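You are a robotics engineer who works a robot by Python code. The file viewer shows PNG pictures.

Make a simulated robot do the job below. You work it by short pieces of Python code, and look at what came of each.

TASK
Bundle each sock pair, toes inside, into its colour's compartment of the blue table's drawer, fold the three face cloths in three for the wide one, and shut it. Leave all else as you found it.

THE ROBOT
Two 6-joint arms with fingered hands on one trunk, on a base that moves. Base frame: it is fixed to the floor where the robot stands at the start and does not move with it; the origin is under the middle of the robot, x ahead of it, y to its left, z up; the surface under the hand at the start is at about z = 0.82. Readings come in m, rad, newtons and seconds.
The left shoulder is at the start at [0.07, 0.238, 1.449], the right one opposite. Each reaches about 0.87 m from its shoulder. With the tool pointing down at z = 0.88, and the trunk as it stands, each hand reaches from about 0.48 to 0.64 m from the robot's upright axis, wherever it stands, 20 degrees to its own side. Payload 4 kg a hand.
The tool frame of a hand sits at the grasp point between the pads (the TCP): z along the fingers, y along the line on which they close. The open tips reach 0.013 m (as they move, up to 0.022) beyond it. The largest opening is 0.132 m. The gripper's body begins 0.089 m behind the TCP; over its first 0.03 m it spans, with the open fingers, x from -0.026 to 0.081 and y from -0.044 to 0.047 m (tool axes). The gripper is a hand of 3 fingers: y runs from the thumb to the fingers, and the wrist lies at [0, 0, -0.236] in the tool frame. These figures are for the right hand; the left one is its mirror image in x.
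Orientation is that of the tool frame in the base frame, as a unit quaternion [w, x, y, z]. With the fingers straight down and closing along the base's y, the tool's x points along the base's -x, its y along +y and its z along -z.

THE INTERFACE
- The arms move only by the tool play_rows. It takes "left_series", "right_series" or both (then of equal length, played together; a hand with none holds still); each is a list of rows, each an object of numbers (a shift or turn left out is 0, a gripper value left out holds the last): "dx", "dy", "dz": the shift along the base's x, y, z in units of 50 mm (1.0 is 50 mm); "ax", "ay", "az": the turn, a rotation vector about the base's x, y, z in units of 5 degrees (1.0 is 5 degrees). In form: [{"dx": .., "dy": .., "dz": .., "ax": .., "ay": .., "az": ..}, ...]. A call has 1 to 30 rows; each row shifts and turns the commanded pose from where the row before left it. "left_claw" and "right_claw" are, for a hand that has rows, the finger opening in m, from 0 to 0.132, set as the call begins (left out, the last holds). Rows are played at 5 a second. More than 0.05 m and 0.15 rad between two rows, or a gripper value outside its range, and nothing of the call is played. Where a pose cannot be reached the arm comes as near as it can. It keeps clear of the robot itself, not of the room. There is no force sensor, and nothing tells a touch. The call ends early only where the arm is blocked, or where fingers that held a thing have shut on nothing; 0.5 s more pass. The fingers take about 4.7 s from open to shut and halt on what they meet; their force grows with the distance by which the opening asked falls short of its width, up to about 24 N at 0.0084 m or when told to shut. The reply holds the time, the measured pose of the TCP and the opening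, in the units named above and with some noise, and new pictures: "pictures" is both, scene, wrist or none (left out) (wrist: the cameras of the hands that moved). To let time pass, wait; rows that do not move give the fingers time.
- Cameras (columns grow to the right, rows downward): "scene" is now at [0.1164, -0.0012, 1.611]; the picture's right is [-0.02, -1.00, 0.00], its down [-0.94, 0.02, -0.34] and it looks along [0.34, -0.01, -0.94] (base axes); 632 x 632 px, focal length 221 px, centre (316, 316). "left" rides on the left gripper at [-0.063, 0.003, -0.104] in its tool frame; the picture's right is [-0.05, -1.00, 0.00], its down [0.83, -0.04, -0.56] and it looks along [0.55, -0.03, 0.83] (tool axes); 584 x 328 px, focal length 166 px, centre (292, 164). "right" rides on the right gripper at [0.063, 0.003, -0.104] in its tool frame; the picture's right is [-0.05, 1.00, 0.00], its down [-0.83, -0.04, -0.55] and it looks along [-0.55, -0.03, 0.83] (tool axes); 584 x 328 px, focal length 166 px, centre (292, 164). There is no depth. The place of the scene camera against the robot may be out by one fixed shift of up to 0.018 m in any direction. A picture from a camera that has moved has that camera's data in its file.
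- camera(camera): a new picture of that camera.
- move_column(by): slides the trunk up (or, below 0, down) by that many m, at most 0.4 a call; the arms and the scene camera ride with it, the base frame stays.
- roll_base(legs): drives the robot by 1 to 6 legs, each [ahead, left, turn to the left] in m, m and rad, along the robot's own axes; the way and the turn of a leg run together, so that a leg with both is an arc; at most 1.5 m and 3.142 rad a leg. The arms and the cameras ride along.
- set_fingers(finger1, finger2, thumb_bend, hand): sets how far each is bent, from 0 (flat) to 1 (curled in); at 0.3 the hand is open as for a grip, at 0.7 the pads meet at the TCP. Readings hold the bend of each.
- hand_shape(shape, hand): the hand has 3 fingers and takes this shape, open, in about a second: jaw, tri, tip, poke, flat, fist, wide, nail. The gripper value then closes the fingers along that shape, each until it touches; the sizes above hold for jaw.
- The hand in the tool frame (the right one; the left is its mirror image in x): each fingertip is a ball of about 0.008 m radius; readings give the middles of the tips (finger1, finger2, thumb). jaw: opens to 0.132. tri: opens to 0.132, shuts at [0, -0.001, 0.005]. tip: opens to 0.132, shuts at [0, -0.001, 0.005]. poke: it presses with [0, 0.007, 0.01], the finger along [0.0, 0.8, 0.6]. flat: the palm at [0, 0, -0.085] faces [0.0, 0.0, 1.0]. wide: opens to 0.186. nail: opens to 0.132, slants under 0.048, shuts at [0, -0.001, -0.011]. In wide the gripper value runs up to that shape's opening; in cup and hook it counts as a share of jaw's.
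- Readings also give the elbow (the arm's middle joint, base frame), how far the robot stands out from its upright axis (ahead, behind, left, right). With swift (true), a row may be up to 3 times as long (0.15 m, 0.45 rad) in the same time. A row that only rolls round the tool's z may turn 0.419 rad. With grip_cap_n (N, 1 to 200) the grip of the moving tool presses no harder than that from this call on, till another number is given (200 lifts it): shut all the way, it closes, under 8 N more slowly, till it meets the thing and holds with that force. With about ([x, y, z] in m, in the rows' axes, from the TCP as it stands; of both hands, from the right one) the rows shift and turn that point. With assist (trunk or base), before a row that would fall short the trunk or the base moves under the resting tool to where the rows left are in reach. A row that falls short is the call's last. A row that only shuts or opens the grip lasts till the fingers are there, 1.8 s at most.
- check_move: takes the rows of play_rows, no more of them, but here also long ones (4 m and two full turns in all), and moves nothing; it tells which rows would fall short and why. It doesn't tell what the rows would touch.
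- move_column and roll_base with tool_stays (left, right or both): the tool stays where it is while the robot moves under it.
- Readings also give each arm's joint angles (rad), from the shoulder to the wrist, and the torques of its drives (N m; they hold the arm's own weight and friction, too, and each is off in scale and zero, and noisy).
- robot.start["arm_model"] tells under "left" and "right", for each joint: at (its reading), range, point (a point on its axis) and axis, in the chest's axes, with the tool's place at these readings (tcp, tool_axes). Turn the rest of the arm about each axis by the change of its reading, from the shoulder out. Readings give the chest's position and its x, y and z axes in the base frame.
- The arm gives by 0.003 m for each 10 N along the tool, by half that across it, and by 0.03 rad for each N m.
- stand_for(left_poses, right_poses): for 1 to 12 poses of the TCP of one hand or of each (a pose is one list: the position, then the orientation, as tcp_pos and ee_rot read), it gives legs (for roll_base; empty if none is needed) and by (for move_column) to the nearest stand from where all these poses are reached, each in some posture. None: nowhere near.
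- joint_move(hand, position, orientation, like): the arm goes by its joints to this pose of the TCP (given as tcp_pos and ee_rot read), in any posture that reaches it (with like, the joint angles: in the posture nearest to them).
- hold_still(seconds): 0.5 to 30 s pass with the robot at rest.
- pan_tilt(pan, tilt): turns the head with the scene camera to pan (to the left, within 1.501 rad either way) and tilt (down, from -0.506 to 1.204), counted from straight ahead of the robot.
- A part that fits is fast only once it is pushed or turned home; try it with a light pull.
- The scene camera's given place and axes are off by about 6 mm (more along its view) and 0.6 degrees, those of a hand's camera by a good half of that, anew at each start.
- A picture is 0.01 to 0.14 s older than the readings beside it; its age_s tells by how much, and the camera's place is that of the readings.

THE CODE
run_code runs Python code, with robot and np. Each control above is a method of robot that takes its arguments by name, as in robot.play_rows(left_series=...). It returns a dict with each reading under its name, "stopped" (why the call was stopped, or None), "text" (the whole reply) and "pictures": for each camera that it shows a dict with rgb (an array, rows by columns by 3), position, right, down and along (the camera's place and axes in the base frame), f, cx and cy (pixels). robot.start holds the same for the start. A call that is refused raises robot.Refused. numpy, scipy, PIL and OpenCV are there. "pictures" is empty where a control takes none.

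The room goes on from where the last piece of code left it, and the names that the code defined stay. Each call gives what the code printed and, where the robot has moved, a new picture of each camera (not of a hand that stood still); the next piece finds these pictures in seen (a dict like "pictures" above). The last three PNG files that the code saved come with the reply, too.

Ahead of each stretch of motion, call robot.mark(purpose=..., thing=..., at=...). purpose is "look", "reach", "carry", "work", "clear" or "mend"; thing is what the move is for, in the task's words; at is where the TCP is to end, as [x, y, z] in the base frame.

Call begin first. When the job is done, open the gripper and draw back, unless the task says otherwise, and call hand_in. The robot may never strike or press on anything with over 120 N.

Request:
begin()

```text
The code runs in /workdir/runs/start0.
time: 0.0
left_tcp_pos: [0.493, 0.1559, 0.8776]
left_ee_rot: [-0.001, -0.001, 1.0, -0.001]
left_grip_width: 0.1319
left_shape: jaw
left_bend: [0.3, 0.3, 0.3]
left_fingertips: [[-0.0116, 0.0737, 0.0047], [0.012, 0.074, 0.0046], [-0.0001, -0.0751, 0.0038]]
left_joint angles: [0.25, -0.188, 0.0, 1.297, -0.182, -1.552, 1.623]
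left_joint torques: [9.64, -2.97, -0.48, 5.89, 0.03, 0.03, 0.06]
left_elbow: [0.177, 0.178, 1.151]
right_tcp_pos: [0.4986, -0.1698, 0.8673]
right_ee_rot: [0.0, 0.0, 1.0, 0.0]
right_grip_width: 0.1319
right_shape: jaw
right_bend: [0.3, 0.3, 0.3]
right_fingertips: [[0.0119, 0.0735, 0.0054], [-0.0127, 0.0734, 0.0049], [-0.0006, -0.075, 0.0036]]
right_joint angles: [0.271, -0.152, 0.0, 1.244, -0.147, -1.517, -1.522]
right_joint torques: [10.55, -2.59, 0.07, 6.15, -0.04, 0.08, -0.04]
right_elbow: [0.183, -0.189, 1.151]
trunk travel left (down, up): [-0.894, 0.046]
robot x, y, heading: [-0.0008, 0.0031, 0.003]
stands out: [0.58, 0.24, 0.3, 0.3]
chest position: [0.0035, -0.0001, 1.4484]
chest axes: [[1.0, 0.0, -0.0024], [0.0, 1.0, 0.0], [0.0024, 0.0, 1.0]]
head pan, tilt: [-0.017, 1.22]
at 0 s; pictures: scene, right, left
```

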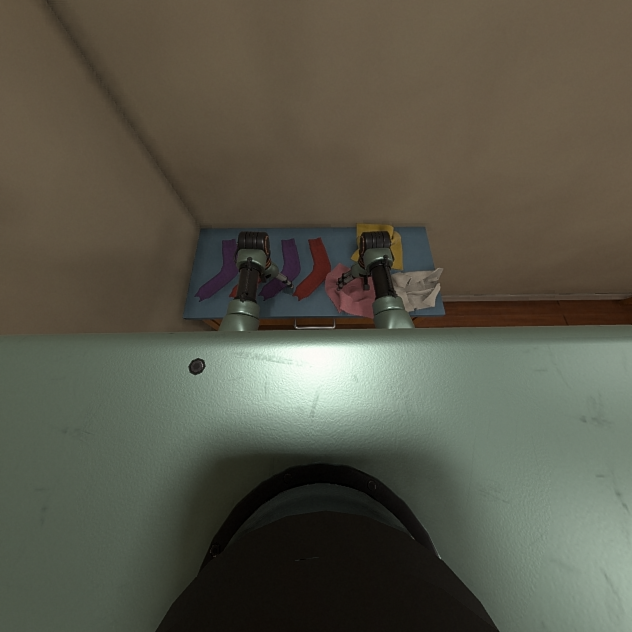

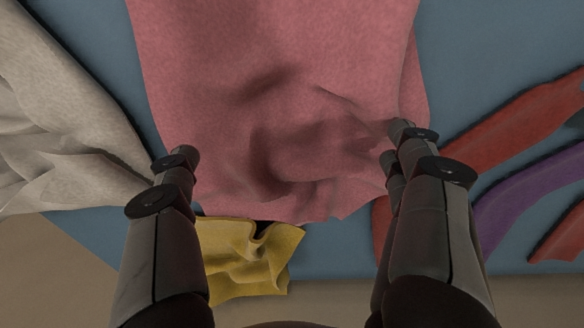

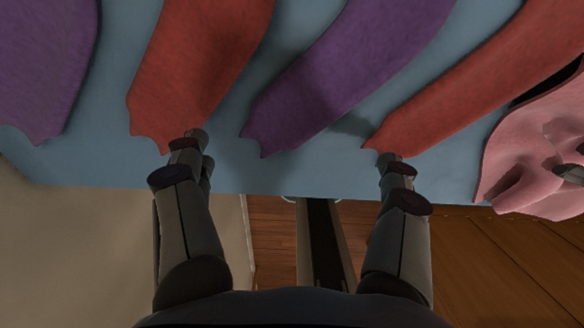

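```python
from PIL import Image
import json
S=robot.start
print(S.keys())
print(S['arm_model'])
for k,p in S['pictures'].items():
    print(k,{a:(b if a!='rgb' else b.shape) for a,b in p.items()})
im=Image.fromarray(S['pictures']['scene']['rgb'])
im.crop((170,200,470,350)).resize((1800,900),Image.LANCZOS).save('a.png')
Image.fromarray(S['pictures']['left']['rgb']).resize((1168,656),Image.LANCZOS).save('b.png')
Image.fromarray(S['pictures']['right']['rgb']).resize((1168,656),Image.LANCZOS).save('c.png')
print([m for m in dir(robot) if not m.startswith('_')])
```

```text
dict_keys(['stopped', 'text', 'time', 'left_tcp_pos', 'left_ee_rot', 'left_grip_width', 'left_shape', 'left_bend', 'left_fingertips', 'left_joint angles', 'left_joint torques', 'left_elbow', 'right_tcp_pos', 'right_ee_rot', 'right_grip_width', 'right_shape', 'right_bend', 'right_fingertips', 'right_joint angles', 'right_joint torques', 'right_elbow', 'trunk travel left (down, up)', 'robot x, y, heading', 'stands out', 'chest position', 'chest axes', 'head pan, tilt', 'pictures', 'arm_model'])
{'left': {'at': [0.24941, -0.1885, 0.0, 1.29748, -0.18134, -1.5509, 1.62228], 'range': [[-1.15192, 2.96706], [-0.40143, 2.56563], [0.0, 0.0], [0.03491, 2.51327], [-2.86234, 2.86234], [-2.00713, 2.00713], [-3.00197, 3.00197]], 'point': [[0.0665, 0.1679, 0.0006], [0.0665, 0.2377, 0.0006], [0.09, 0.2197, -0.0909], [0.1739, 0.1777, -0.2969], [0.2739, 0.1672, -0.328], [0.4882, 0.1563, -0.3317], [0.4883, 0.1562, -0.3867]], 'axis': [[0.0, -1.0, 0.0], [0.9685, 0.0, 0.2491], [0.0, 0.0, 0.0], [-0.0467, -0.9823, 0.1815], [-0.9986, 0.0506, 0.017], [-0.0506, -0.9987, 0.0012], [-0.0028, 0.0013, 1.0]], 'slides': [False, False, False, False, False, False, False], 'tcp': [0.4888, 0.156, -0.568], 'tool_axes': [[-1.0, -0.0009, -0.0028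], [-0.0009, 1.0, -0.0013], [0.0028, -0.0013, -1.0]]}, 'right': {'at': [0.26965, -0.15149, 0.0, 1.24477, -0.14626, -1.51652, -1.52228], 'range': [[-1.15192, 2.96706], [-0.40143, 2.56563], [0.0, 0.0], [0.03491, 2.51327], [-2.86234, 2.86234], [-2.00713, 2.00713], [-3.00197, 3.00197]], 'point': [[0.0665, -0.1678, 0.0006], [0.0665, -0.2376, 0.0006], [0.0921, -0.2231, -0.091], [0.1805, -0.1892, -0.2966], [0.2795, -0.1801, -0.3312], [0.4935, -0.1697, -0.342], [0.4937, -0.1697, -0.397]], 'axis': [[0.0, -1.0, 0.0], [-0.9632, 0.0, -0.2688], [0.0, 0.0, 0.0], [0.0406, -0.9886, -0.1453], [0.9976, 0.0483, -0.0503], [0.0484, -0.9988, 0.0002], [0.004, 0.0, -1.0]], 'slides': [False, False, False, False, False, False, False], 'tcp': [0.4944, -0.1697, -0.5783], 'tool_axes': [[-1.0, 0.0001, -0.004], [0.0001, 1.0, 0.0], [0.004, 0.0, -1.0]]}}
scene {'position': array([ 1.164e-01, -1.200e-03,  1.611e+00]), 'right': array([-0.0175, -0.9998,  0.    ]), 'down': array([-0.94  ,  0.0165, -0.3407]), 'along': array([ 0.3406, -0.006 , -0.9402]), 'f': 221.3, 'cx': 316.0, 'cy': 316.0, 'age_s': 0.041, 'rgb': (632, 632, 3)}
right {'position': array([ 0.4351, -0.1668,  0.9707]), 'right': array([0.0518, 0.9986, 0.001 ]), 'down': array([ 0.8316, -0.0437,  0.5537]), 'along': array([ 0.553 , -0.0278, -0.8327]), 'f': 166.5, 'cx': 292.0, 'cy': 164.0, 'age_s': 0.037, 'rgb': (328, 584, 3)}
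left {'position': array([0.5574, 0.159 , 0.9806]), 'right': array([ 5.310e-02, -9.986e-01, -1.000e-04]), 'down': array([-0.8289, -0.0441,  0.5577]), 'along': array([-0.5569, -0.0295, -0.8301]), 'f': 166.5, 'cx': 292.0, 'cy': 164.0, 'age_s': 0.043, 'rgb': (328, 584, 3)}
['Refused', 'start']
at 0 s; pictures: a.png, b.png, c.png
```

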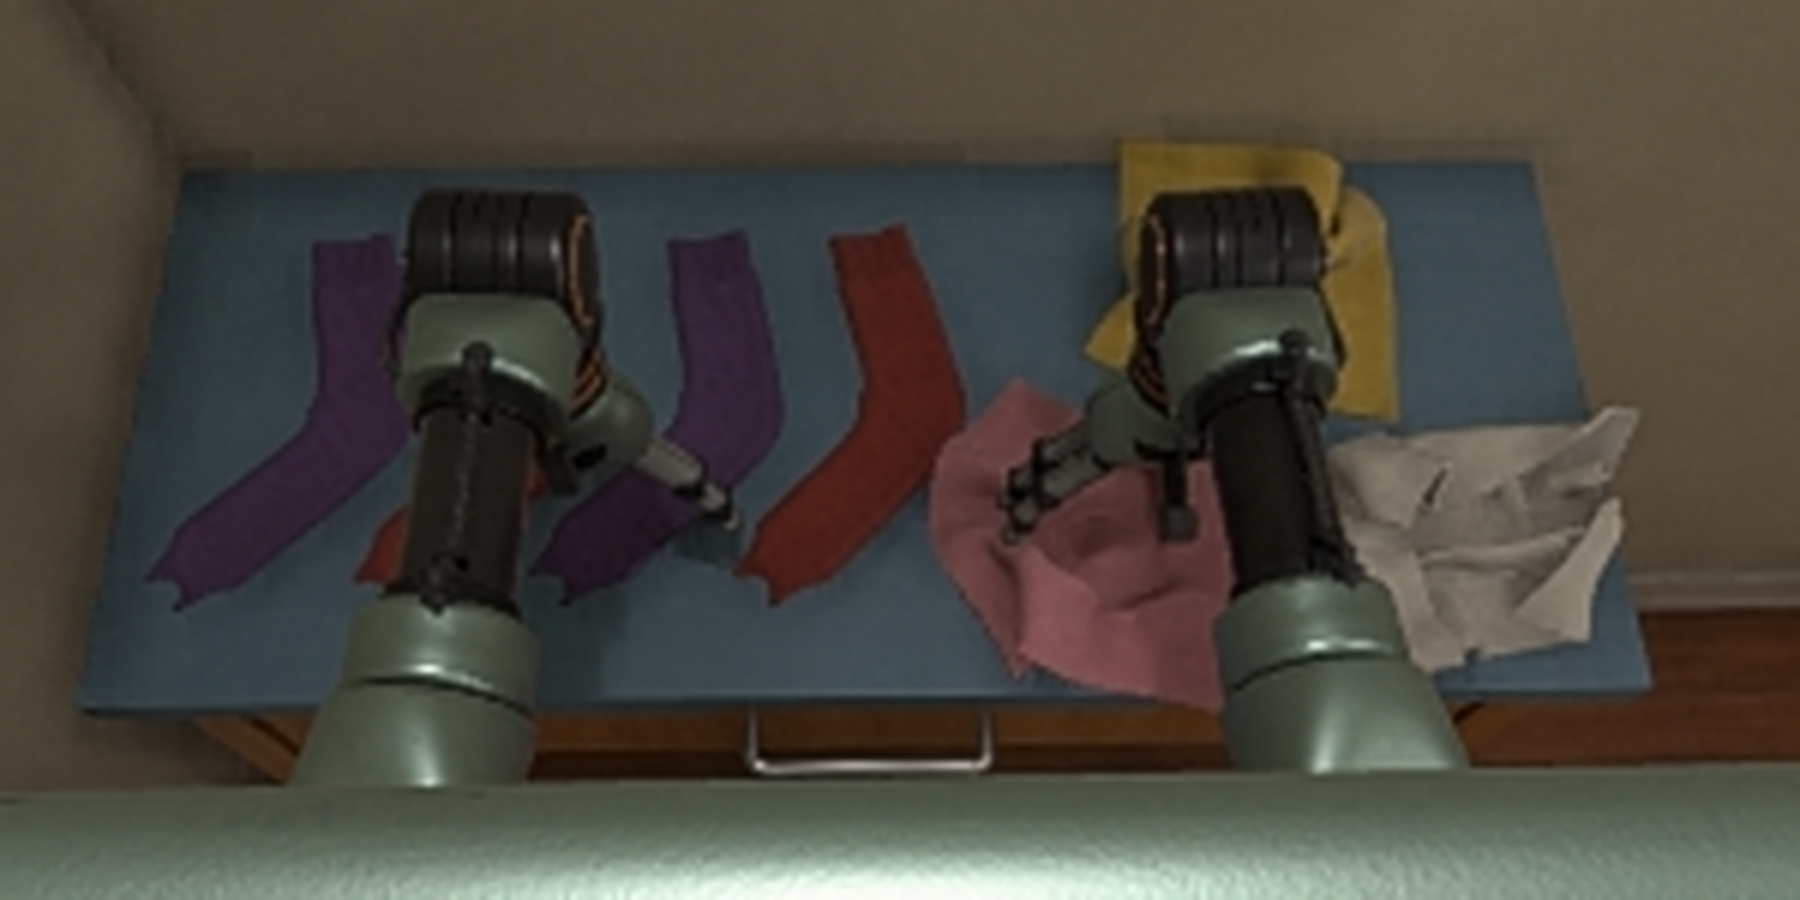

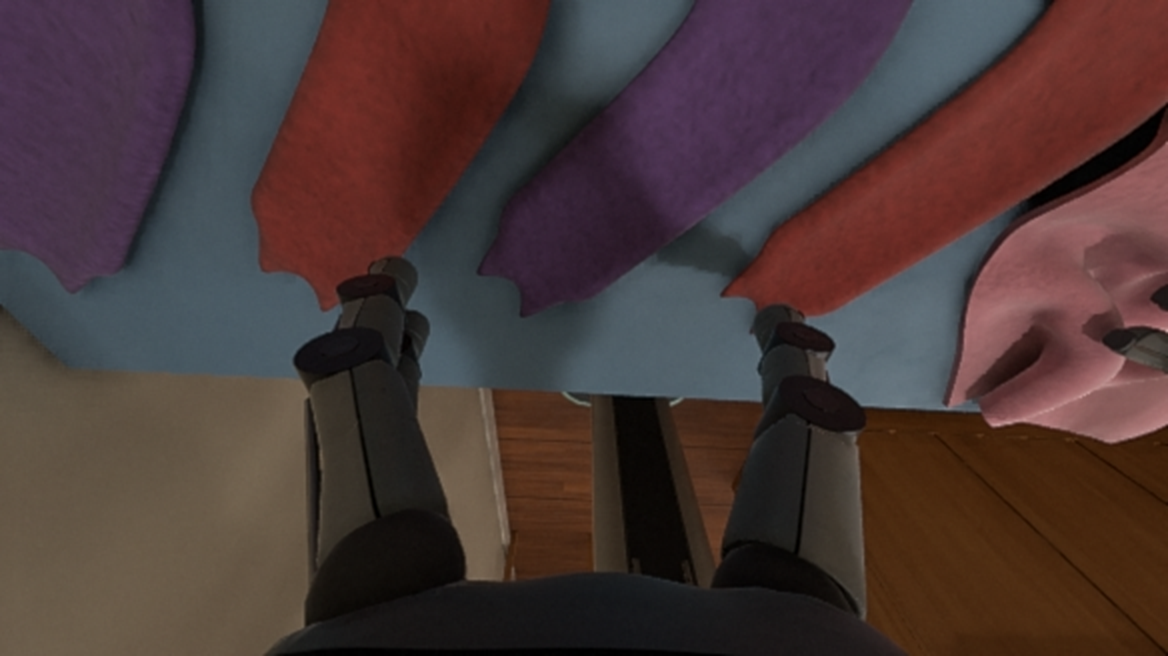

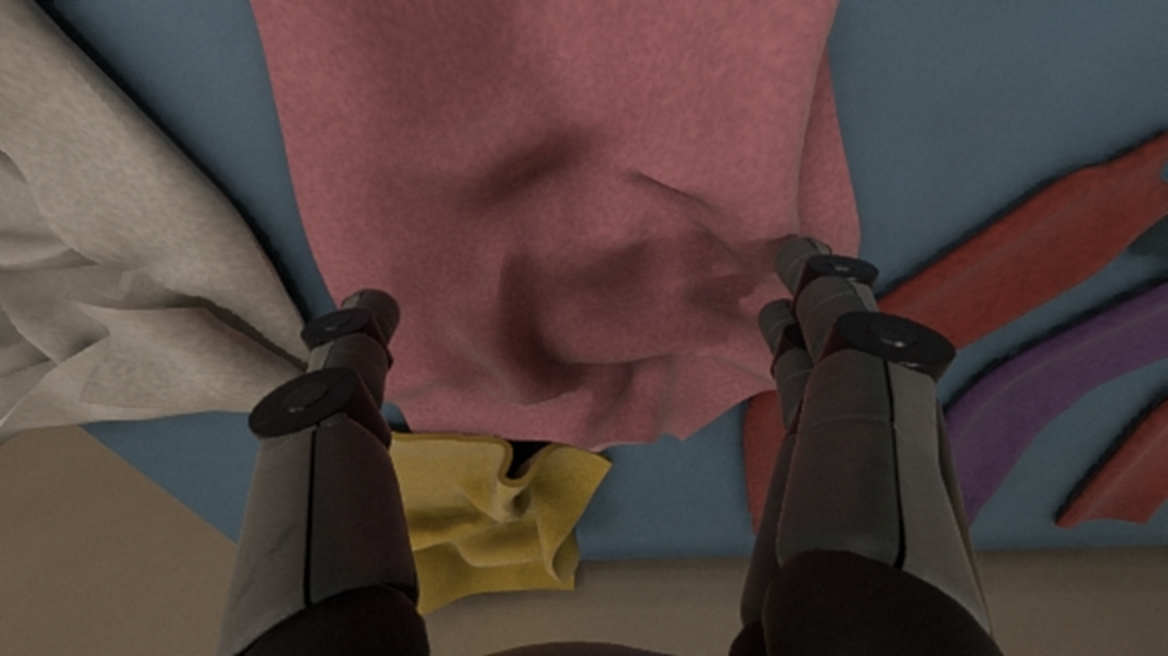

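```python
import cv2
from scipy.spatial.transform import Rotation as R
def ray(p,u,v):
    d=np.array(p['along'])+np.array(p['right'])*(u-p['cx'])/p['f']+np.array(p['down'])*(v-p['cy'])/p['f']
    return np.array(p['position']),d
def bp(p,u,v,z=0.82):
    o,d=ray(p,u,v); return o+d*(z-o[2])/d[2]
def proj(p,X):
    X=np.asarray(X,float)-np.array(p['position'])
    w=X@np.array(p['along'])
    return np.stack([p['cx']+p['f']*(X@np.array(p['right']))/w,p['cy']+p['f']*(X@np.array(p['down']))/w],-1)
def top(p,xr=(0.3,0.9),yr=(-0.6,0.6),z=0.82,res=0.00075,grid=0.05,name=None,gain=1.3):
    xs=np.arange(xr[1],xr[0],-res); ys=np.arange(yr[1],yr[0],-res)
    X,Y=np.meshgrid(xs,ys,indexing='ij')
    P=np.stack([X,Y,np.full_like(X,z)],-1)
    uv=proj(p,P).astype(np.float32)
    w=(P-np.array(p['position']))@np.array(p['along'])
    uv[w<0.01]=-10
    im=cv2.remap(np.ascontiguousarray(p['rgb']),uv[...,0],uv[...,1],cv2.INTER_CUBIC)
    im=np.clip(im.astype(float)*gain,0,255).astype(np.uint8)
    if grid:
        ov=im.copy()
        for x in np.arange(np.ceil(xr[0]/grid)*grid,xr[1],grid):
            r=int(round((xr[1]-x)/res)); cv2.line(ov,(0,r),(im.shape[1],r),(255,255,255),1)
        for y in np.arange(np.ceil(yr[0]/grid)*grid,yr[1],grid):
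            c=int(round((yr[1]-y)/res)); cv2.line(ov,(c,0),(c,im.shape[0]),(255,255,255),1)
        im=cv2.addWeighted(ov,0.22,im,0.78,0)
        for x in np.arange(np.ceil(xr[0]/grid)*grid,xr[1],grid):
            r=int(round((xr[1]-x)/res)); cv2.putText(im,'%.2f'%x,(2,r-2),cv2.FONT_HERSHEY_SIMPLEX,0.45,(255,255,0),1)
        for y in np.arange(np.ceil(yr[0]/grid)*grid,yr[1],grid):
            c=int(round((yr[1]-y)/res)); cv2.putText(im,'%.2f'%y,(c+2,12),cv2.FONT_HERSHEY_SIMPLEX,0.42,(255,255,0),1)
    if name: Image.fromarray(im).save(name)
    return im
P0=S['pictures']
top(P0['scene'],name='a.png')
top(P0['left'],xr=(0.3,0.65),yr=(-0.25,0.45),res=0.0005,name='b.png')
top(P0['right'],xr=(0.35,0.9),yr=(-0.55,0.2),res=0.0006,name='c.png');
```

```text
at 0 s; pictures: a.png, b.png, c.png
```

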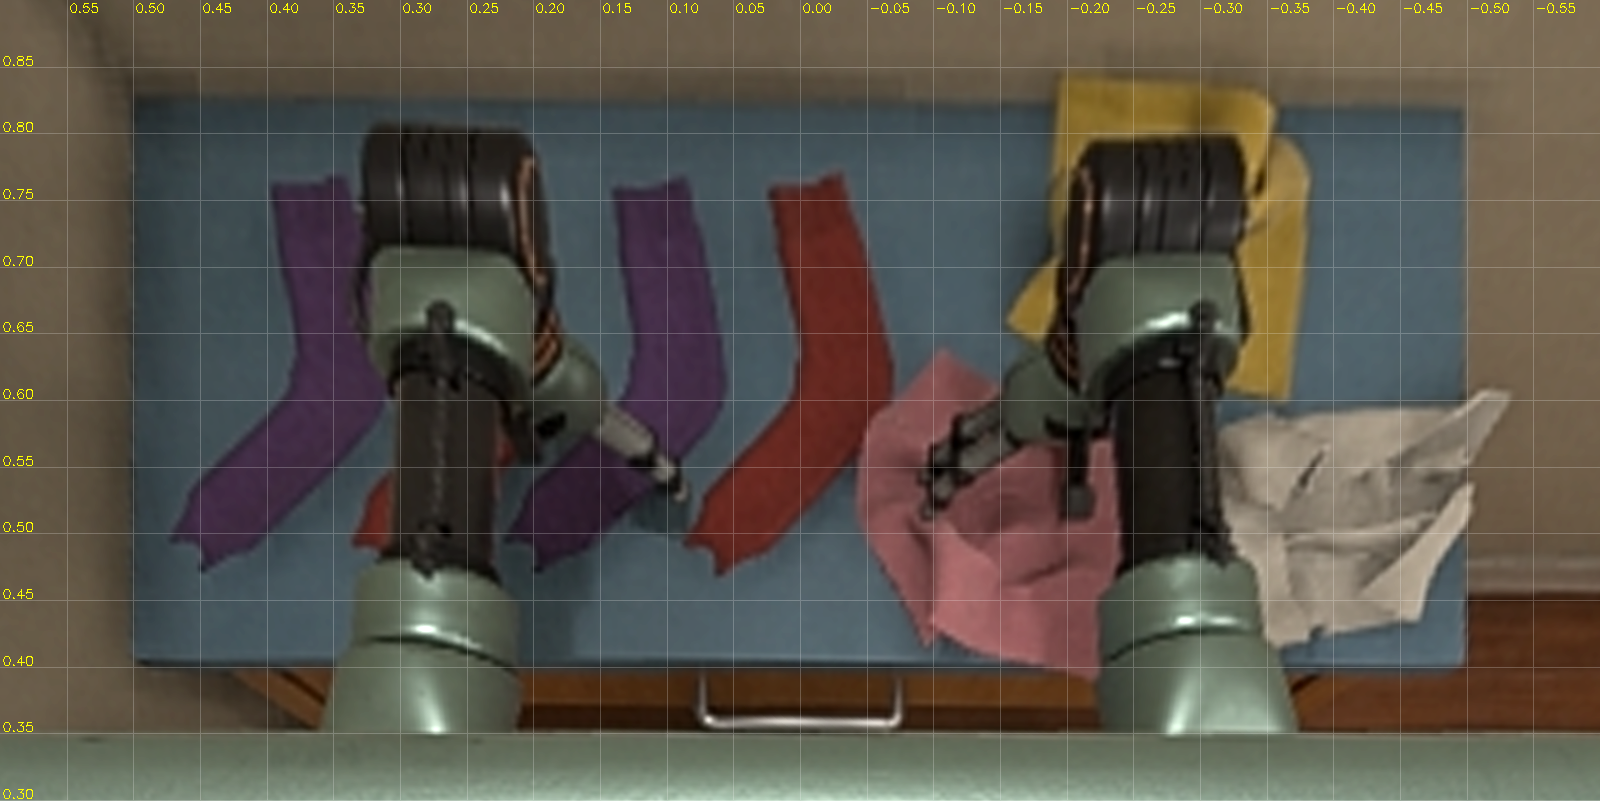

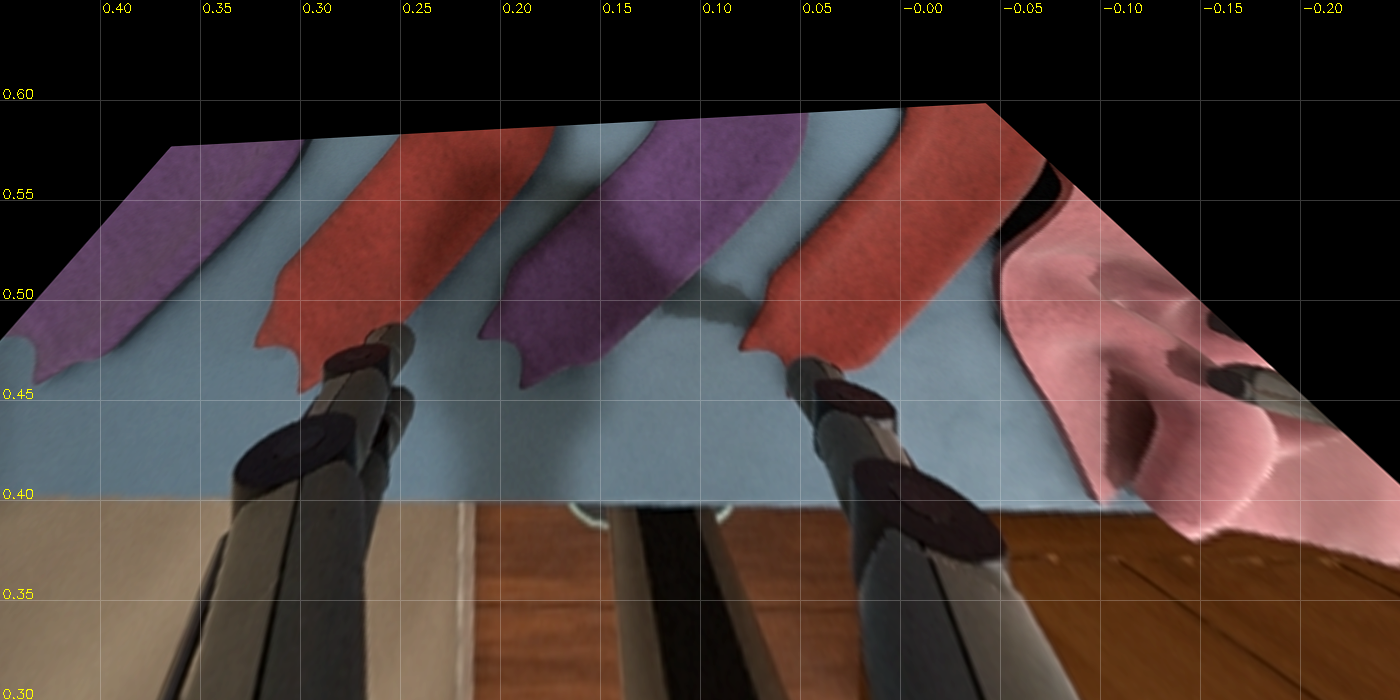

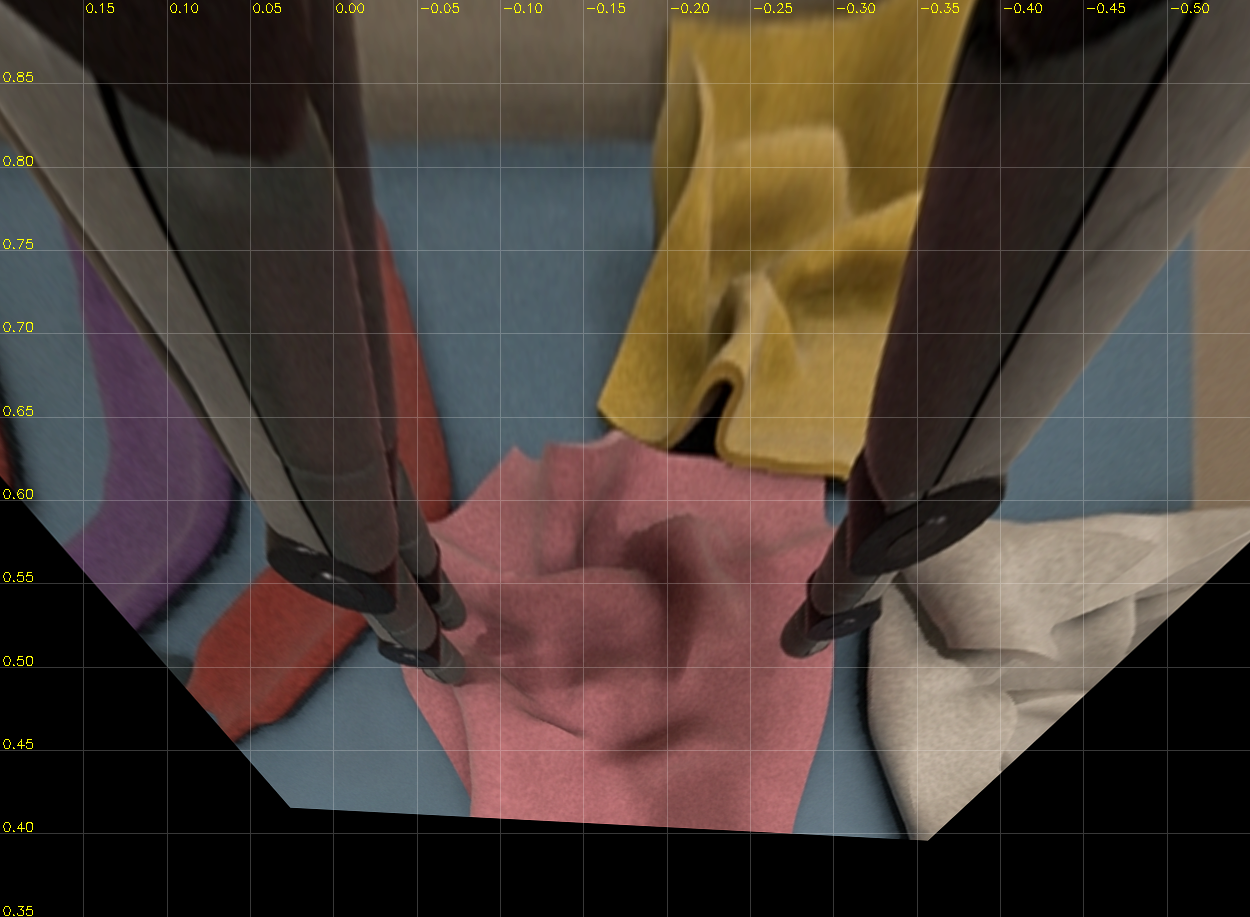

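```python
import time
AM=S['arm_model']
def q2R(q): return R.from_quat([q[1],q[2],q[3],q[0]])
def R2q(r):
    x,y,z,w=r.as_quat(); return [w,x,y,z]
def fk(h,q,full=False):
    m=AM[h]; Rm=np.eye(3); t=np.zeros(3); pts=[]; axs=[]
    for i in range(7):
        a=np.array(m['axis'][i]); p=np.array(m['point'][i])
        pts.append(Rm@p+t); axs.append(Rm@a)
        if np.linalg.norm(a)<0.5: continue
        Ri=R.from_rotvec(a/np.linalg.norm(a)*(q[i]-m['at'][i])).as_matrix()
        t=t+Rm@(p-Ri@p); Rm=Rm@Ri
    T=np.array(m['tool_axes']).T
    if full: return Rm@np.array(m['tcp'])+t, Rm@T, np.array(pts), np.array(axs)
    return Rm@np.array(m['tcp'])+t, Rm@T
print(fk('left',S['left_joint angles']),fk('right',S['right_joint angles']))
r=robot.check_move(right_series=[{'dx':-4,'dy':0,'dz':0}])
print(r['text']); print(r.keys())
r=robot.check_move(right_series=[{'dx':0,'dy':3.4,'dz':0}])
print(r['text'])
r=robot.check_move(right_series=[{'dx':-0.5}]*12)
print(r['text'])
r=robot.check_move(right_series=[{'dy':0.5}]*12)
print(r['text'])
```

```text
(array([ 0.48876418,  0.15647556, -0.56793987]), array([[-1.00000126e+00, -1.64647916e-03,  1.85328671e-03],
       [-1.64298817e-03,  9.99999891e-01, -7.86163064e-05],
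       [-1.85432422e-03, -7.91474548e-05, -1.00000304e+00]])) (array([ 0.49485057, -0.16951052, -0.57792861]), array([[-9.99999409e-01,  9.37336422e-05,  4.14529229e-03],
       [ 9.24874955e-05,  9.99999955e-01, -3.00591305e-04],
       [-4.14532028e-03, -3.00602930e-04, -9.99999363e-01]]))
right hand would fall short: row 1 (row 1: the arm would meet the robot's body; short by 0.156 m and 0.0 rad; no clear posture reaches the last pose from here; it does with the base 0.071 m ahead and 0.071 to the left; it does with the tool turned by [0.192, 0.192, 0.0] rad about the base axes; with assist the robot looks for a place from which the rows are in reach)
right fingertips at the last pose, as now bent (base frame): [[0.286, -0.096, 0.863], [0.31, -0.096, 0.863], [0.298, -0.245, 0.864]]
dict_keys(['stopped', 'text', 'right hand would fall short', 'right fingertips at the last pose, as now bent (base frame)', 'pictures'])
right hand would fall short: row 1 (row 1: the arm would meet the robot's body; short by 0.163 m and 0.0 rad; no clear posture reaches the last pose from here; it does with the base 0.0 m ahead and 0.2 to the left; with assist the robot looks for a place from which the rows are in reach)
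right fingertips at the last pose, as now bent (base frame): [[0.486, 0.074, 0.863], [0.51, 0.074, 0.863], [0.498, -0.075, 0.864]]
right hand would fall short: row 2, 3, 4, 5, 6, 7, 8, 9, 10, 11, 12 (row 2: the arm would meet the robot's body; short by 0.006 m and 0.0 rad; no clear posture reaches the last pose from here; it does with the base 0.071 m ahead and 0.071 to the left; it does with the tool turned by [0.192, 0.192, 0.0] rad about the base axes; with assist the robot looks for a place from which the rows are in reach)
right fingertips at the last pose, as now bent (base frame): [[0.186, -0.096, 0.863], [0.21, -0.096, 0.863], [0.198, -0.245, 0.864]]
right hand would fall short: row 1, 2, 3, 4, 5, 6, 7, 8, 9, 10, 11, 12 (row 1: the arm would meet the robot's body; short by 0.019 m and 0.0 rad; no clear posture reaches the last pose from here; it does with the base 0.0 m ahead and 0.3 to the left; with assist the robot looks for a place from which the rows are in reach)
right fingertips at the last pose, as now bent (base frame): [[0.486, 0.204, 0.863], [0.51, 0.204, 0.863], [0.498, 0.055, 0.864]]
at 1 s; pictures: scene
```

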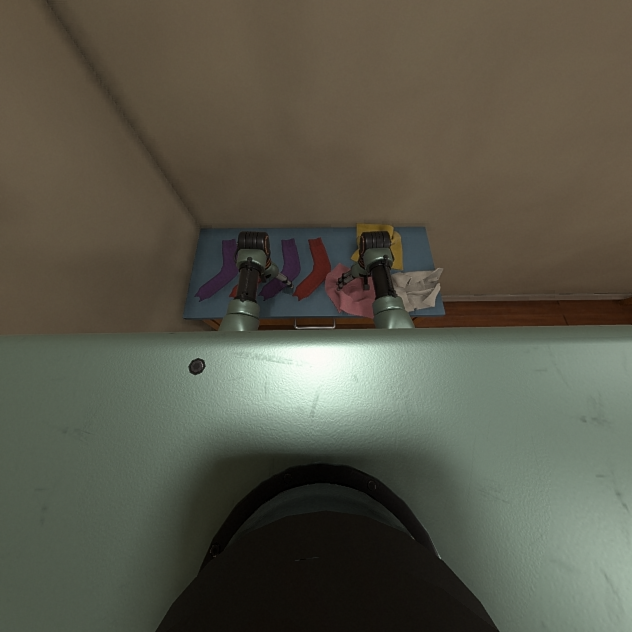

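```python
from scipy.optimize import least_squares
CH0=np.array(S['chest position'])
def ik(h,p,Rm,q0=None):
    # p,Rm in chest frame
    m=AM[h]; idx=[0,1,3,4,5,6]
    q0=np.array(m['at'] if q0 is None else q0,float)
    lo=np.array([m['range'][i][0] for i in idx]); hi=np.array([m['range'][i][1] for i in idx])
    def f(x):
        q=q0.copy(); q[idx]=x; a,B=fk(h,q)
        return np.r_[a-p,0.2*R.from_matrix(B@Rm.T).as_rotvec()]
    s=least_squares(f,np.clip(q0[idx],lo+1e-4,hi-1e-4),bounds=(lo,hi))
    q=q0.copy(); q[idx]=s.x
    return q,np.linalg.norm(s.fun)
t0=time.time()
r=robot.stand_for(right_poses=[[0.5,-0.25,0.87,0,0,1,0]]); print(r, time.time()-t0)
r=robot.stand_for(right_poses=[[0.5,-0.05,0.87,0,0,1,0]]); print(r, time.time()-t0)
r=robot.check_move(right_series=[{'dy':-1}]); print(r, time.time()-t0)
```

```text
{'stopped': None, 'text': 'legs: []\nby: -0.1', 'legs': [], 'by': -0.1, 'pictures': {}} 0.13126540184020996
{'stopped': None, 'text': 'legs: [[0.075, 0.15, 0.0]]\nby: 0.0', 'legs': [[0.075, 0.15, 0.0]], 'by': 0.0, 'pictures': {}} 0.25331783294677734
{'stopped': None, 'text': 'every row is in reach\nright fingertips at the last pose, as now bent (base frame): [[0.486, -0.146, 0.863], [0.51, -0.146, 0.863], [0.498, -0.295, 0.864]]', 'every row is in reach': '', 'right fingertips at the last pose, as now bent (base frame)': [[0.486, -0.146, 0.863], [0.51, -0.146, 0.863], [0.498, -0.295, 0.864]], 'pictures': {}} 0.30065226554870605
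at 1 s; pictures: scene
```

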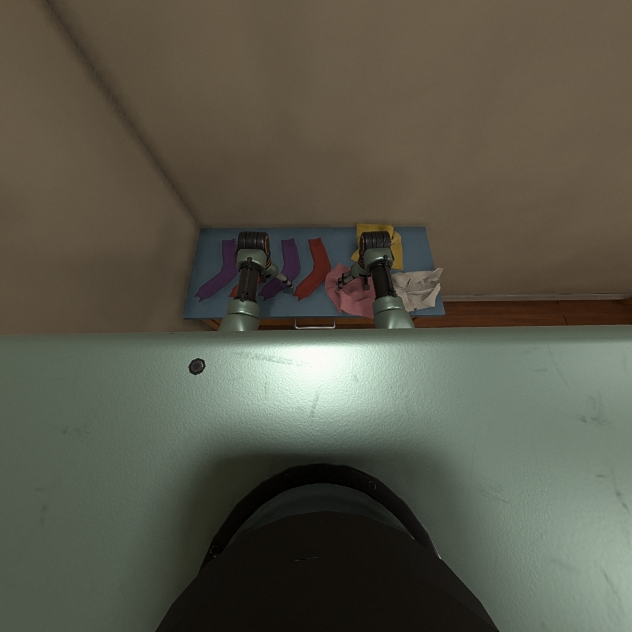

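```python
p0=np.array(S['right_tcp_pos'])
def feas(p):
    d=(np.array(p)-p0)/0.05
    # go outwards first, then to the target
    r=robot.check_move(right_series=[{'dy':-3},{'dx':d[0],'dz':d[2]},{'dy':d[1]+3}])
    t=r['text'].split('\n')[0]
    if 'every row' in t: return '#',t
    rows=t.split('row ')[1].split('(')[0]
    if '3' not in rows: return '#',t
    return ('b' if 'body' in t else '.'),t
RD=np.diag([-1.,1,-1])
t0=time.time()
for z in [0.83,0.95,1.07,1.19]:
    print('z',z,' y from 0.05 to -0.45 step 0.025')
    for x in np.arange(0.70,0.19,-0.05):
        s=''
        for y in np.arange(0.05,-0.46,-0.025):
            q,e=ik('right',np.array([x,y,z])-CH0,RD)
            if e>0.002: s+=' '; continue
            if y<-0.26: s+='+'; continue
            s+=feas([x,y,z])[0]
        print('%.2f'%x,s+'|')
print(time.time()-t0)
```

```text
z 0.83  y from 0.05 to -0.45 step 0.025
0.70                      |
0.65                      |
0.60                      |
0.55      ########++++++  |
0.50    bbbbbb####++++++++|
0.45     bbbbb####++++++++|
0.40      bbbb####++++++++|
0.35       bbbb###++++++++|
0.30        bbb###++++++++|
0.25         bb###++++++++|
0.20         bbb##++++++++|
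z 0.95  y from 0.05 to -0.45 step 0.025
0.70                      |
0.65          ####++      |
0.60   bbbb#######++++++++|
0.55     bbbb#####++++++++|
0.50      bbbb####++++++++|
0.45        bbb###++++++++|
0.40         bb###++++++++|
0.35          b###++++++++|
0.30          bb##++++++++|
0.25           b##+++++++ |
0.20           b##+++++   |
z 1.07  y from 0.05 to -0.45 step 0.025
0.70                      |
0.65    ##########++++++++|
0.60     bbb######++++++++|
0.55       ..        +++++|
0.50                   +++|
0.45                   +++|
0.40                 +++++|
0.35                +++++ |
0.30               +++    |
0.25                      |
0.20                      |
z 1.19  y from 0.05 to -0.45 step 0.025
0.70        ######++++    |
0.65   ......        +++++|
0.60                      |
0.55                      |
0.50                      |
0.45                      |
0.40                   +++|
0.35                 +    |
0.30                      |
0.25                      |
0.20                      |
27.56124782562256
at 1 s; pictures: scene
```

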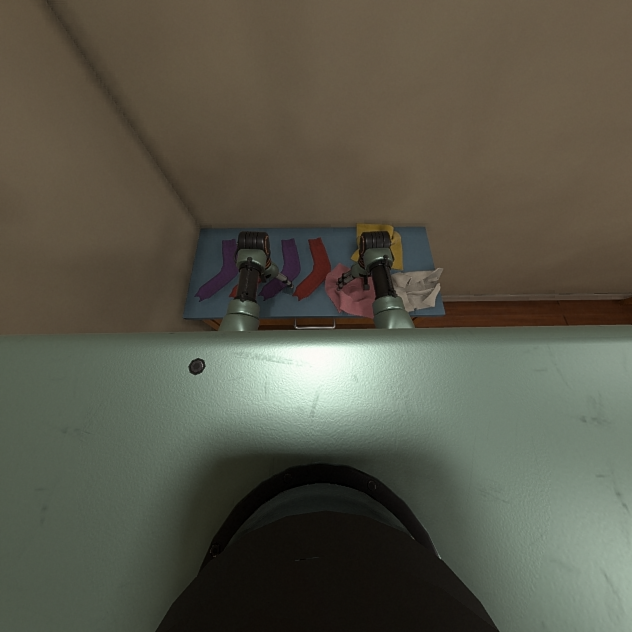

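```python
top(P0['left'],xr=(-2.0,0.3),yr=(-2.0,1.0),z=0.0,res=0.003,grid=0.25,name='a.png',gain=2.0)
im=P0['left']['rgb'][180:328,200:584]
Image.fromarray(np.clip(im*2.2,0,255).astype(np.uint8)).resize((1536,592),Image.LANCZOS).save('b.png')
```

```text
at 1 s; pictures: a.png, b.png
```

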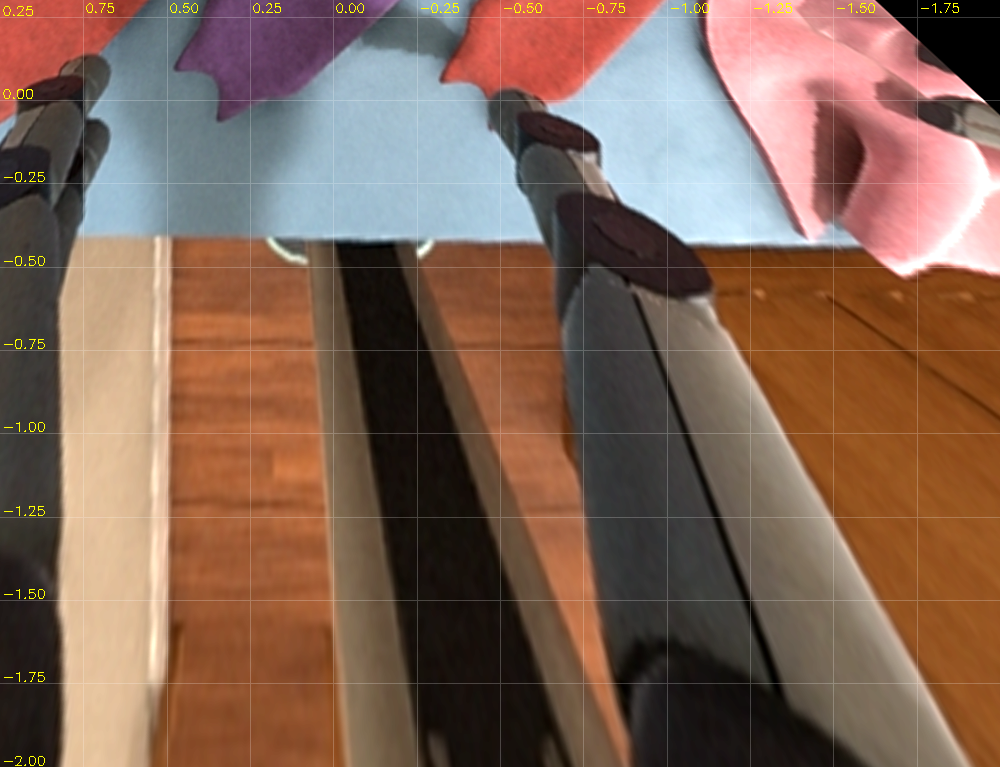

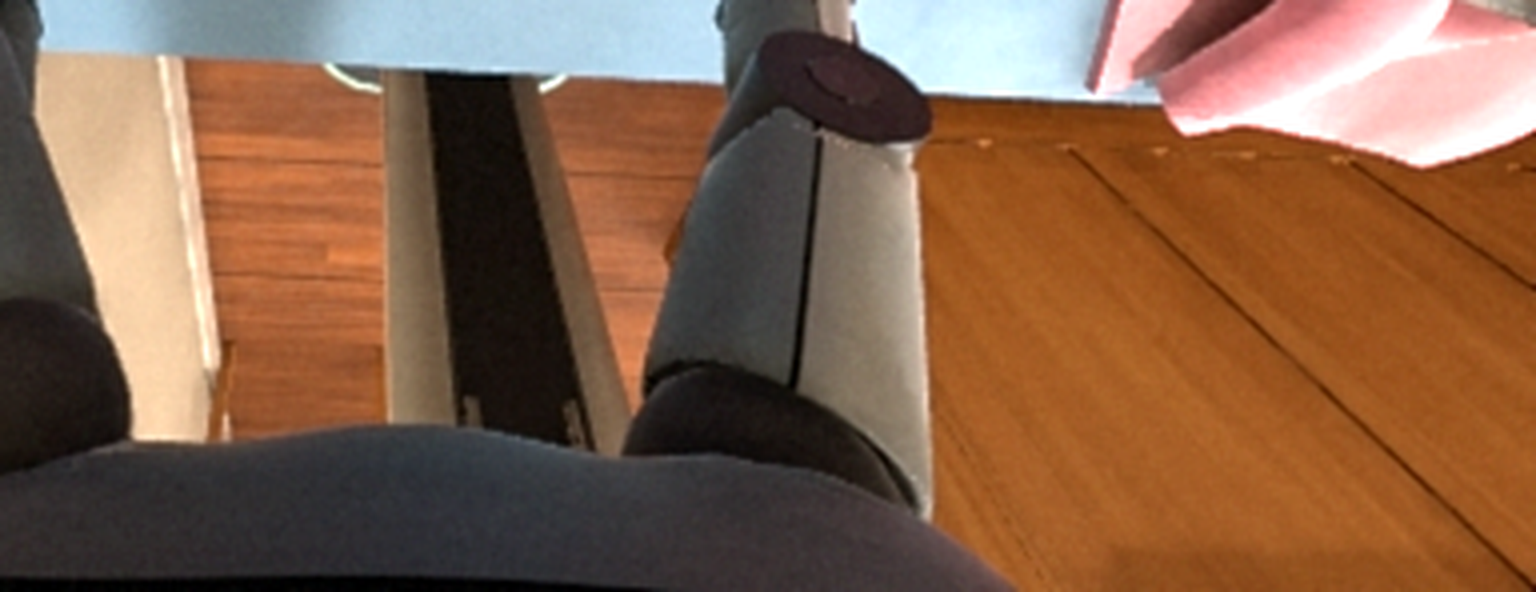

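```python
from scipy.spatial.transform import Slerp
from scipy.interpolate import PchipInterpolator
last=dict(S); cmd={}
def meas(h): return np.array(last[h+'_tcp_pos'],float), q2R(last[h+'_ee_rot'])
def sync(hs=('left','right')):
    for h in hs: cmd[h]=meas(h)
sync()
PICS=[]
def upd(r):
    for k,v in r.items():
        if k not in('pictures',): last[k]=v
    if r.get('stopped'): print('STOPPED:',r['stopped'])
    return r
def ori(yaw,fwd=0,left=0):
    # yaw: direction thumb->fingers from base +x (deg); fingertips lean forward / to the left by so many degrees
    z=np.array([np.tan(np.radians(fwd)),np.tan(np.radians(left)),-1.0]); z/=np.linalg.norm(z)
    ax=np.cross([0,0,-1.],z); s=np.linalg.norm(ax)
    L=R.identity() if s<1e-9 else R.from_rotvec(ax/s*np.arccos(-z[2]))
    return L*R.from_euler('z',yaw-90,degrees=True)*R.from_matrix(RD)
def path(h,wps,n=None,step=0.035,astep=0.12,ease=True,smooth=True):
    # wps: list of (p,R or None); gives dense poses, and the number of rows wanted
    P=[cmd[h][0]]; Q=[cmd[h][1]]
    for p,q in wps:
        P.append(np.array(P[-1] if p is None else p,float)); Q.append(Q[-1] if q is None else q)
    P=np.array(P)
    c=[max(np.linalg.norm(P[i+1]-P[i])/step,(Q[i+1]*Q[i].inv()).magnitude()/astep,1e-3) for i in range(len(P)-1)]
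    s=np.r_[0,np.cumsum(c)]
    return P,Q,s
def sample(P,Q,s,n,smooth=True,ease=True):
    u=np.arange(1,n+1)/n
    if ease and n>=5:
        v=np.ones(n); v[0]=v[-1]=0.5; u=np.cumsum(v)/v.sum()
    t=np.clip(u*s[-1],0,s[-1])
    if smooth and len(P)>2:
        d=np.linspace(0,s[-1],400); D=np.stack([np.interp(d,s,P[:,k]) for k in range(3)],1)
        w=max(1,int(400*min(0.9,0.45*np.diff(s).min())/s[-1]))
        E=np.r_[2*D[0]-D[w:0:-1],D,2*D[-1]-D[-2:-w-2:-1]]
        D=np.stack([np.convolve(E[:,k],np.ones(2*w+1)/(2*w+1),'valid') for k in range(3)],1)
        pp=np.stack([np.interp(t,d,D[:,k]) for k in range(3)],1)
    else: pp=np.stack([np.interp(t,s,P[:,k]) for k in range(3)],1)
    pp[-1]=P[-1]
    qq=Slerp(s,R.concatenate(Q))(t)
    return [(pp[i],qq[i]) for i in range(n)]
def torows(start,poses):
    rows=[]; p,q=start
    for a,b in poses:
        d=(a-p)/0.05; w=np.degrees((b*q.inv()).as_rotvec())/5
        rows.append(dict(dx=float(d[0]),dy=float(d[1]),dz=float(d[2]),ax=float(w[0]),ay=float(w[1]),az=float(w[2])))
        p,q=a,b
    return rows
def plan(left=None,right=None,step=0.04,astep=0.125,n=None,smooth=True):
    W={h:path(h,w,step=step,astep=astep) for h,w in(('left',left),('right',right)) if w}
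    if n is None:
        n=max(int(np.ceil(v[2][-1]-1e-6)) for v in W.values()); n=max(n,1)
        if n>=4: n+=1
    return {h:sample(*v,n,smooth) for h,v in W.items()}
def chk(pl):
    n=len(next(iter(pl.values())))
    if n>30:
        k=int(np.ceil(n/30)); pl={h:v[(n-1)%k::k] for h,v in pl.items()}
    r=robot.check_move(**{h+'_series':torows(cmd[h],v) for h,v in pl.items()})
    L=[l for l in r['text'].split('\n') if 'fingertips at' not in l]
    ok=not any('fall short' in l for l in L)
    if not ok: print('CHECK:',' | '.join(L))
    return ok
def play(pl,lc=None,rc=None,pictures=None,check=True,**kw):
    if check and not chk(pl): raise RuntimeError('not in reach')
    n=len(next(iter(pl.values()))); k=int(np.ceil(n/30)); m=int(np.ceil(n/k))
    for i in range(0,n,m):
        a={h+'_series':torows(cmd[h],v[i:i+m]) for h,v in pl.items()}
        if i==0:
            if lc is not None: a['left_claw']=float(lc)
            if rc is not None: a['right_claw']=float(rc)
        if pictures and i+m>=n: a['pictures']=pictures
        r=upd(robot.play_rows(**a,**kw))
        if r.get('stopped'):
            print(r['text']); sync(pl.keys()); raise RuntimeError('stopped')
        for h,v in pl.items(): cmd[h]=v[min(i+m,n)-1]
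    return r
def go(left=None,right=None,lc=None,rc=None,step=0.04,astep=0.125,n=None,smooth=True,**kw):
    return play(plan(left,right,step,astep,n,smooth),lc,rc,**kw)
def st():
    for h in('left','right'):
        p,q=meas(h); print(h,'tcp',p.round(4),'err mm',((p-cmd[h][0])*1000).round(1),'rot err',round((q*cmd[h][1].inv()).magnitude(),3),'w',last[h+'_grip_width'],'q',last[h+'_joint angles'])
    print('base',last['robot x, y, heading'],'chest',last['chest position'],'t',last['time'])
def roll(legs,**kw):
    r=upd(robot.roll_base(legs=legs,**kw)); sync(); return r
def column(by,**kw):
    r=upd(robot.move_column(by=by,**kw)); sync(); return r
def cam(c):
    r=robot.camera(camera=c); return r['pictures'][c]
pl=plan(left=[([0.49,0.17,0.92],None),([0.43,0.21,0.93],ori(0,45))],right=[([0.495,-0.18,0.92],None),([0.30,-0.27,0.94],None)])
print(len(pl['left']),chk(pl))
```

```text
CHECK: left hand would fall short: row 3, 4, 5, 6, 7, 8, 9, 10, 11, 12, 13, 14, 15, 16 (row 3: the arm would meet the robot's body; short by 0.003 m and 0.07 rad; another posture of the arm reaches the last pose; with assist the robot looks for a place from which the rows are in reach)
16 False
at 1 s; pictures: scene
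```

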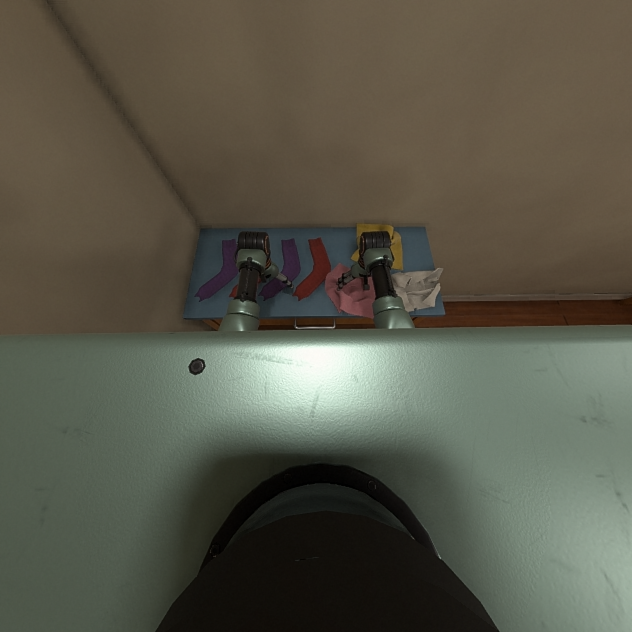

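```python
for z in [0.83,0.95,1.05]:
  for x in [0.65,0.6,0.57,0.55,0.5,0.4,0.3,0.2]:
    q,e=ik('right',np.array([x,-0.24,z])-CH0,RD)
    if e>0.002: continue
    lo,hi=-0.24,0.05
    for i in range(6):
        m=(lo+hi)/2
        if feas([x,m,z])[0]=='#': lo=m
        else: hi=m
    q,e=ik('right',np.array([x,lo,z])-CH0,RD)
    print(z,x,round(lo,3),q.round(2),round(e,4), fk('right',q,True)[2][3].round(3))
pl=plan(left=[([0.49,0.19,0.92],None),([0.43,0.22,0.93],ori(0,45))],right=[([0.495,-0.19,0.92],None),([0.30,-0.27,0.94],None)])
print(len(pl['left']),chk(pl))
```

```text
0.83 0.57 -0.113 [ 0.82 -0.2   0.    0.19 -0.16 -1.02 -1.35] 0.0022 [ 0.317 -0.175 -0.192]
0.83 0.55 -0.05 [ 0.8  -0.3   0.    0.19 -0.24 -1.01 -1.23] 0.0023 [ 0.307 -0.143 -0.192]
0.83 0.5 -0.154 [ 0.32 -0.17  0.    1.04 -0.16 -1.37 -1.49] 0.0 [ 0.195 -0.185 -0.29 ]
0.83 0.4 -0.172 [-0.03 -0.17  0.    1.48 -0.18 -1.45 -1.56] 0.0 [ 0.087 -0.182 -0.316]
0.83 0.3 -0.19 [-0.34 -0.17  0.    1.77 -0.16 -1.43 -1.6 ] 0.0 [-0.011 -0.185 -0.307]
0.83 0.2 -0.204 [-0.65 -0.15  0.    1.95 -0.12 -1.31 -1.63] 0.0 [-0.1   -0.19  -0.271]
0.95 0.65 -0.154 [ 1.05 -0.13  0.    0.19 -0.07 -1.23 -1.43] 0.0023 [ 0.357 -0.196 -0.131]
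0.95 0.6 -0.077 [ 0.72 -0.29  0.    0.76 -0.21 -1.5  -1.36] 0.0 [ 0.292 -0.147 -0.211]
0.95 0.57 -0.122 [ 0.54 -0.24  0.    1.08 -0.2  -1.63 -1.46] 0.0 [ 0.252 -0.163 -0.251]
0.95 0.55 -0.145 [ 0.45 -0.21  0.    1.22 -0.19 -1.68 -1.5 ] 0.0 [ 0.231 -0.172 -0.268]
0.95 0.5 -0.177 [ 0.27 -0.16  0.    1.49 -0.16 -1.77 -1.56] 0.0 [ 0.182 -0.185 -0.296]
0.95 0.4 -0.195 [-0.04 -0.17  0.    1.88 -0.18 -1.84 -1.62] 0.0 [ 0.085 -0.183 -0.316]
0.95 0.3 -0.213 [-0.36 -0.15  0.    2.17 -0.14 -1.81 -1.66] 0.0 [-0.016 -0.19  -0.307]
0.95 0.2 -0.217 [-0.72 -0.18  0.    2.37 -0.13 -1.65 -1.7 ] 0.0 [-0.118 -0.181 -0.257]
1.05 0.65 -0.018 [ 1.2  -0.35  0.    0.19 -0.13 -1.4  -1.22] 0.0016 [ 0.358 -0.127 -0.081]
1.05 0.6 -0.104 [ 0.7  -0.28  0.    1.12 -0.22 -1.83 -1.45] 0.0 [ 0.288 -0.149 -0.216]
1.05 0.57 -0.136 [ 0.57 -0.24  0.    1.34 -0.22 -1.92 -1.51] 0.0 [ 0.261 -0.16  -0.244]
1.05 0.55 -0.149 [ 0.51 -0.23  0.    1.46 -0.22 -1.97 -1.54] 0.0 [ 0.245 -0.164 -0.257]
CHECK: left hand would fall short: row 6, 7, 8, 9, 10, 11, 12, 13, 14, 15, 16, 17 (row 6: the arm would meet the robot's body; short by 0.005 m and 0.122 rad; another posture of the arm reaches the last pose; with assist the robot looks for a place from which the rows are in reach)
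17 False
at 1 s; pictures: scene
```

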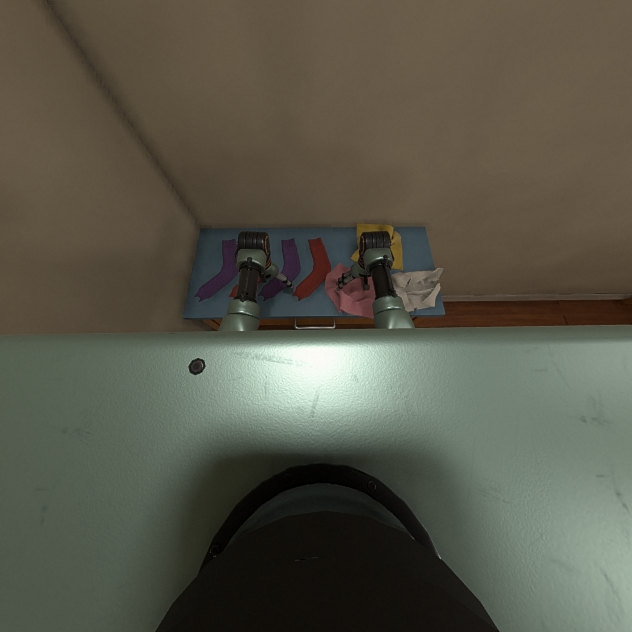

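```python
def ori(yaw,fwd=0,left=0):
    return R.from_rotvec(np.radians([left,-fwd,0]))*R.from_euler('z',yaw-90,degrees=True)*R.from_matrix(RD)
def par(q,ref=0):
    z=q.apply([0,0,1.]); ax=np.cross([0,0,-1.],z); s=np.linalg.norm(ax)
    w=np.zeros(3) if s<1e-9 else ax/s*np.arctan2(s,-z[2])
    y=(R.from_rotvec(w).inv()*q).apply([0,1.,0]); yaw=np.degrees(np.arctan2(y[1],y[0]))
    yaw=(yaw-ref+180)%360-180+ref
    return np.array([yaw,-np.degrees(w[1]),np.degrees(w[0])])
print(ori(0,45,0).apply([0,0,1]),ori(0,0,20).apply([0,0,1]),par(ori(30,20,-10)))
YAW={'left':90.,'right':90.}
def path(h,wps,step=0.035,astep=0.12):
    # wps: (position or None, (yaw,fwd,left) or None)
    P=[np.r_[cmd[h][0],par(cmd[h][1],YAW[h])]]
    for p,o in wps:
        P.append(np.r_[P[-1][:3] if p is None else p,P[-1][3:] if o is None else o].astype(float))
    P=np.array(P); D=np.diff(P,axis=0)
    c=[max(np.linalg.norm(d[:3])/step,np.radians(np.linalg.norm(d[3:]))/astep,1e-3) for d in D]
    return P,None,np.r_[0,np.cumsum(c)]
def sample(P,Q,s,n,smooth=True,ease=True):
    u=np.arange(1,n+1)/n
    if ease and n>=5:
        v=np.ones(n); v[0]=v[-1]=0.5; u=np.cumsum(v)/v.sum()
    t=np.clip(u*s[-1],0,s[-1]); K=P.shape[1]
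    if smooth and len(P)>2:
        d=np.linspace(0,s[-1],400); D=np.stack([np.interp(d,s,P[:,k]) for k in range(K)],1)
        w=max(1,int(400*min(0.9,0.45*np.diff(s).min())/s[-1]))
        E=np.r_[2*D[0]-D[w:0:-1],D,2*D[-1]-D[-2:-w-2:-1]]
        D=np.stack([np.convolve(E[:,k],np.ones(2*w+1)/(2*w+1),'valid') for k in range(K)],1)
        pp=np.stack([np.interp(t,d,D[:,k]) for k in range(K)],1)
    else: pp=np.stack([np.interp(t,s,P[:,k]) for k in range(K)],1)
    pp[-1]=P[-1]
    return [(p[:3].copy(),ori(*p[3:])) for p in pp]
_play=play
def play(pl,*a,**k):
    r=_play(pl,*a,**k)
    for h,v in pl.items():
        for p,q in v: YAW[h]=par(q,YAW[h])[0]
    return r
pl=plan(left=[([0.49,0.19,0.92],None),([0.43,0.225,0.93],(0,45,0))],right=[([0.495,-0.19,0.92],None),([0.30,-0.27,0.94],None)])
if chk(pl):
    robot.mark(purpose='reach',thing='drawer handle',at=[0.43,0.225,0.93])
    play(pl); st()
    sc=cam('scene'); top(sc,name='a.png')
```

```text
[ 0.70710678  0.         -0.70710678] [ 2.77555756e-17  3.42020143e-01 -9.39692621e-01] [ 30.  20. -10.]
left tcp [0.4296 0.2249 0.9305] err mm [-0.4 -0.1  0.5] rot err 0.004 w 0.1319 q [-0.478, -0.058, 0.0, 1.977, -0.03, -0.714, -0.033]
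right tcp [ 0.2997 -0.2698  0.9407] err mm [-0.3  0.2  0.7] rot err 0.0 w 0.1319 q [-0.367, 0.185, 0.0, 2.145, 0.176, -1.772, -1.468]
base [-0.0008, 0.0031, 0.003] chest [0.001, -0.0003, 1.4484] t 4.4
at 4 s; pictures: scene, right, left, a.png
```

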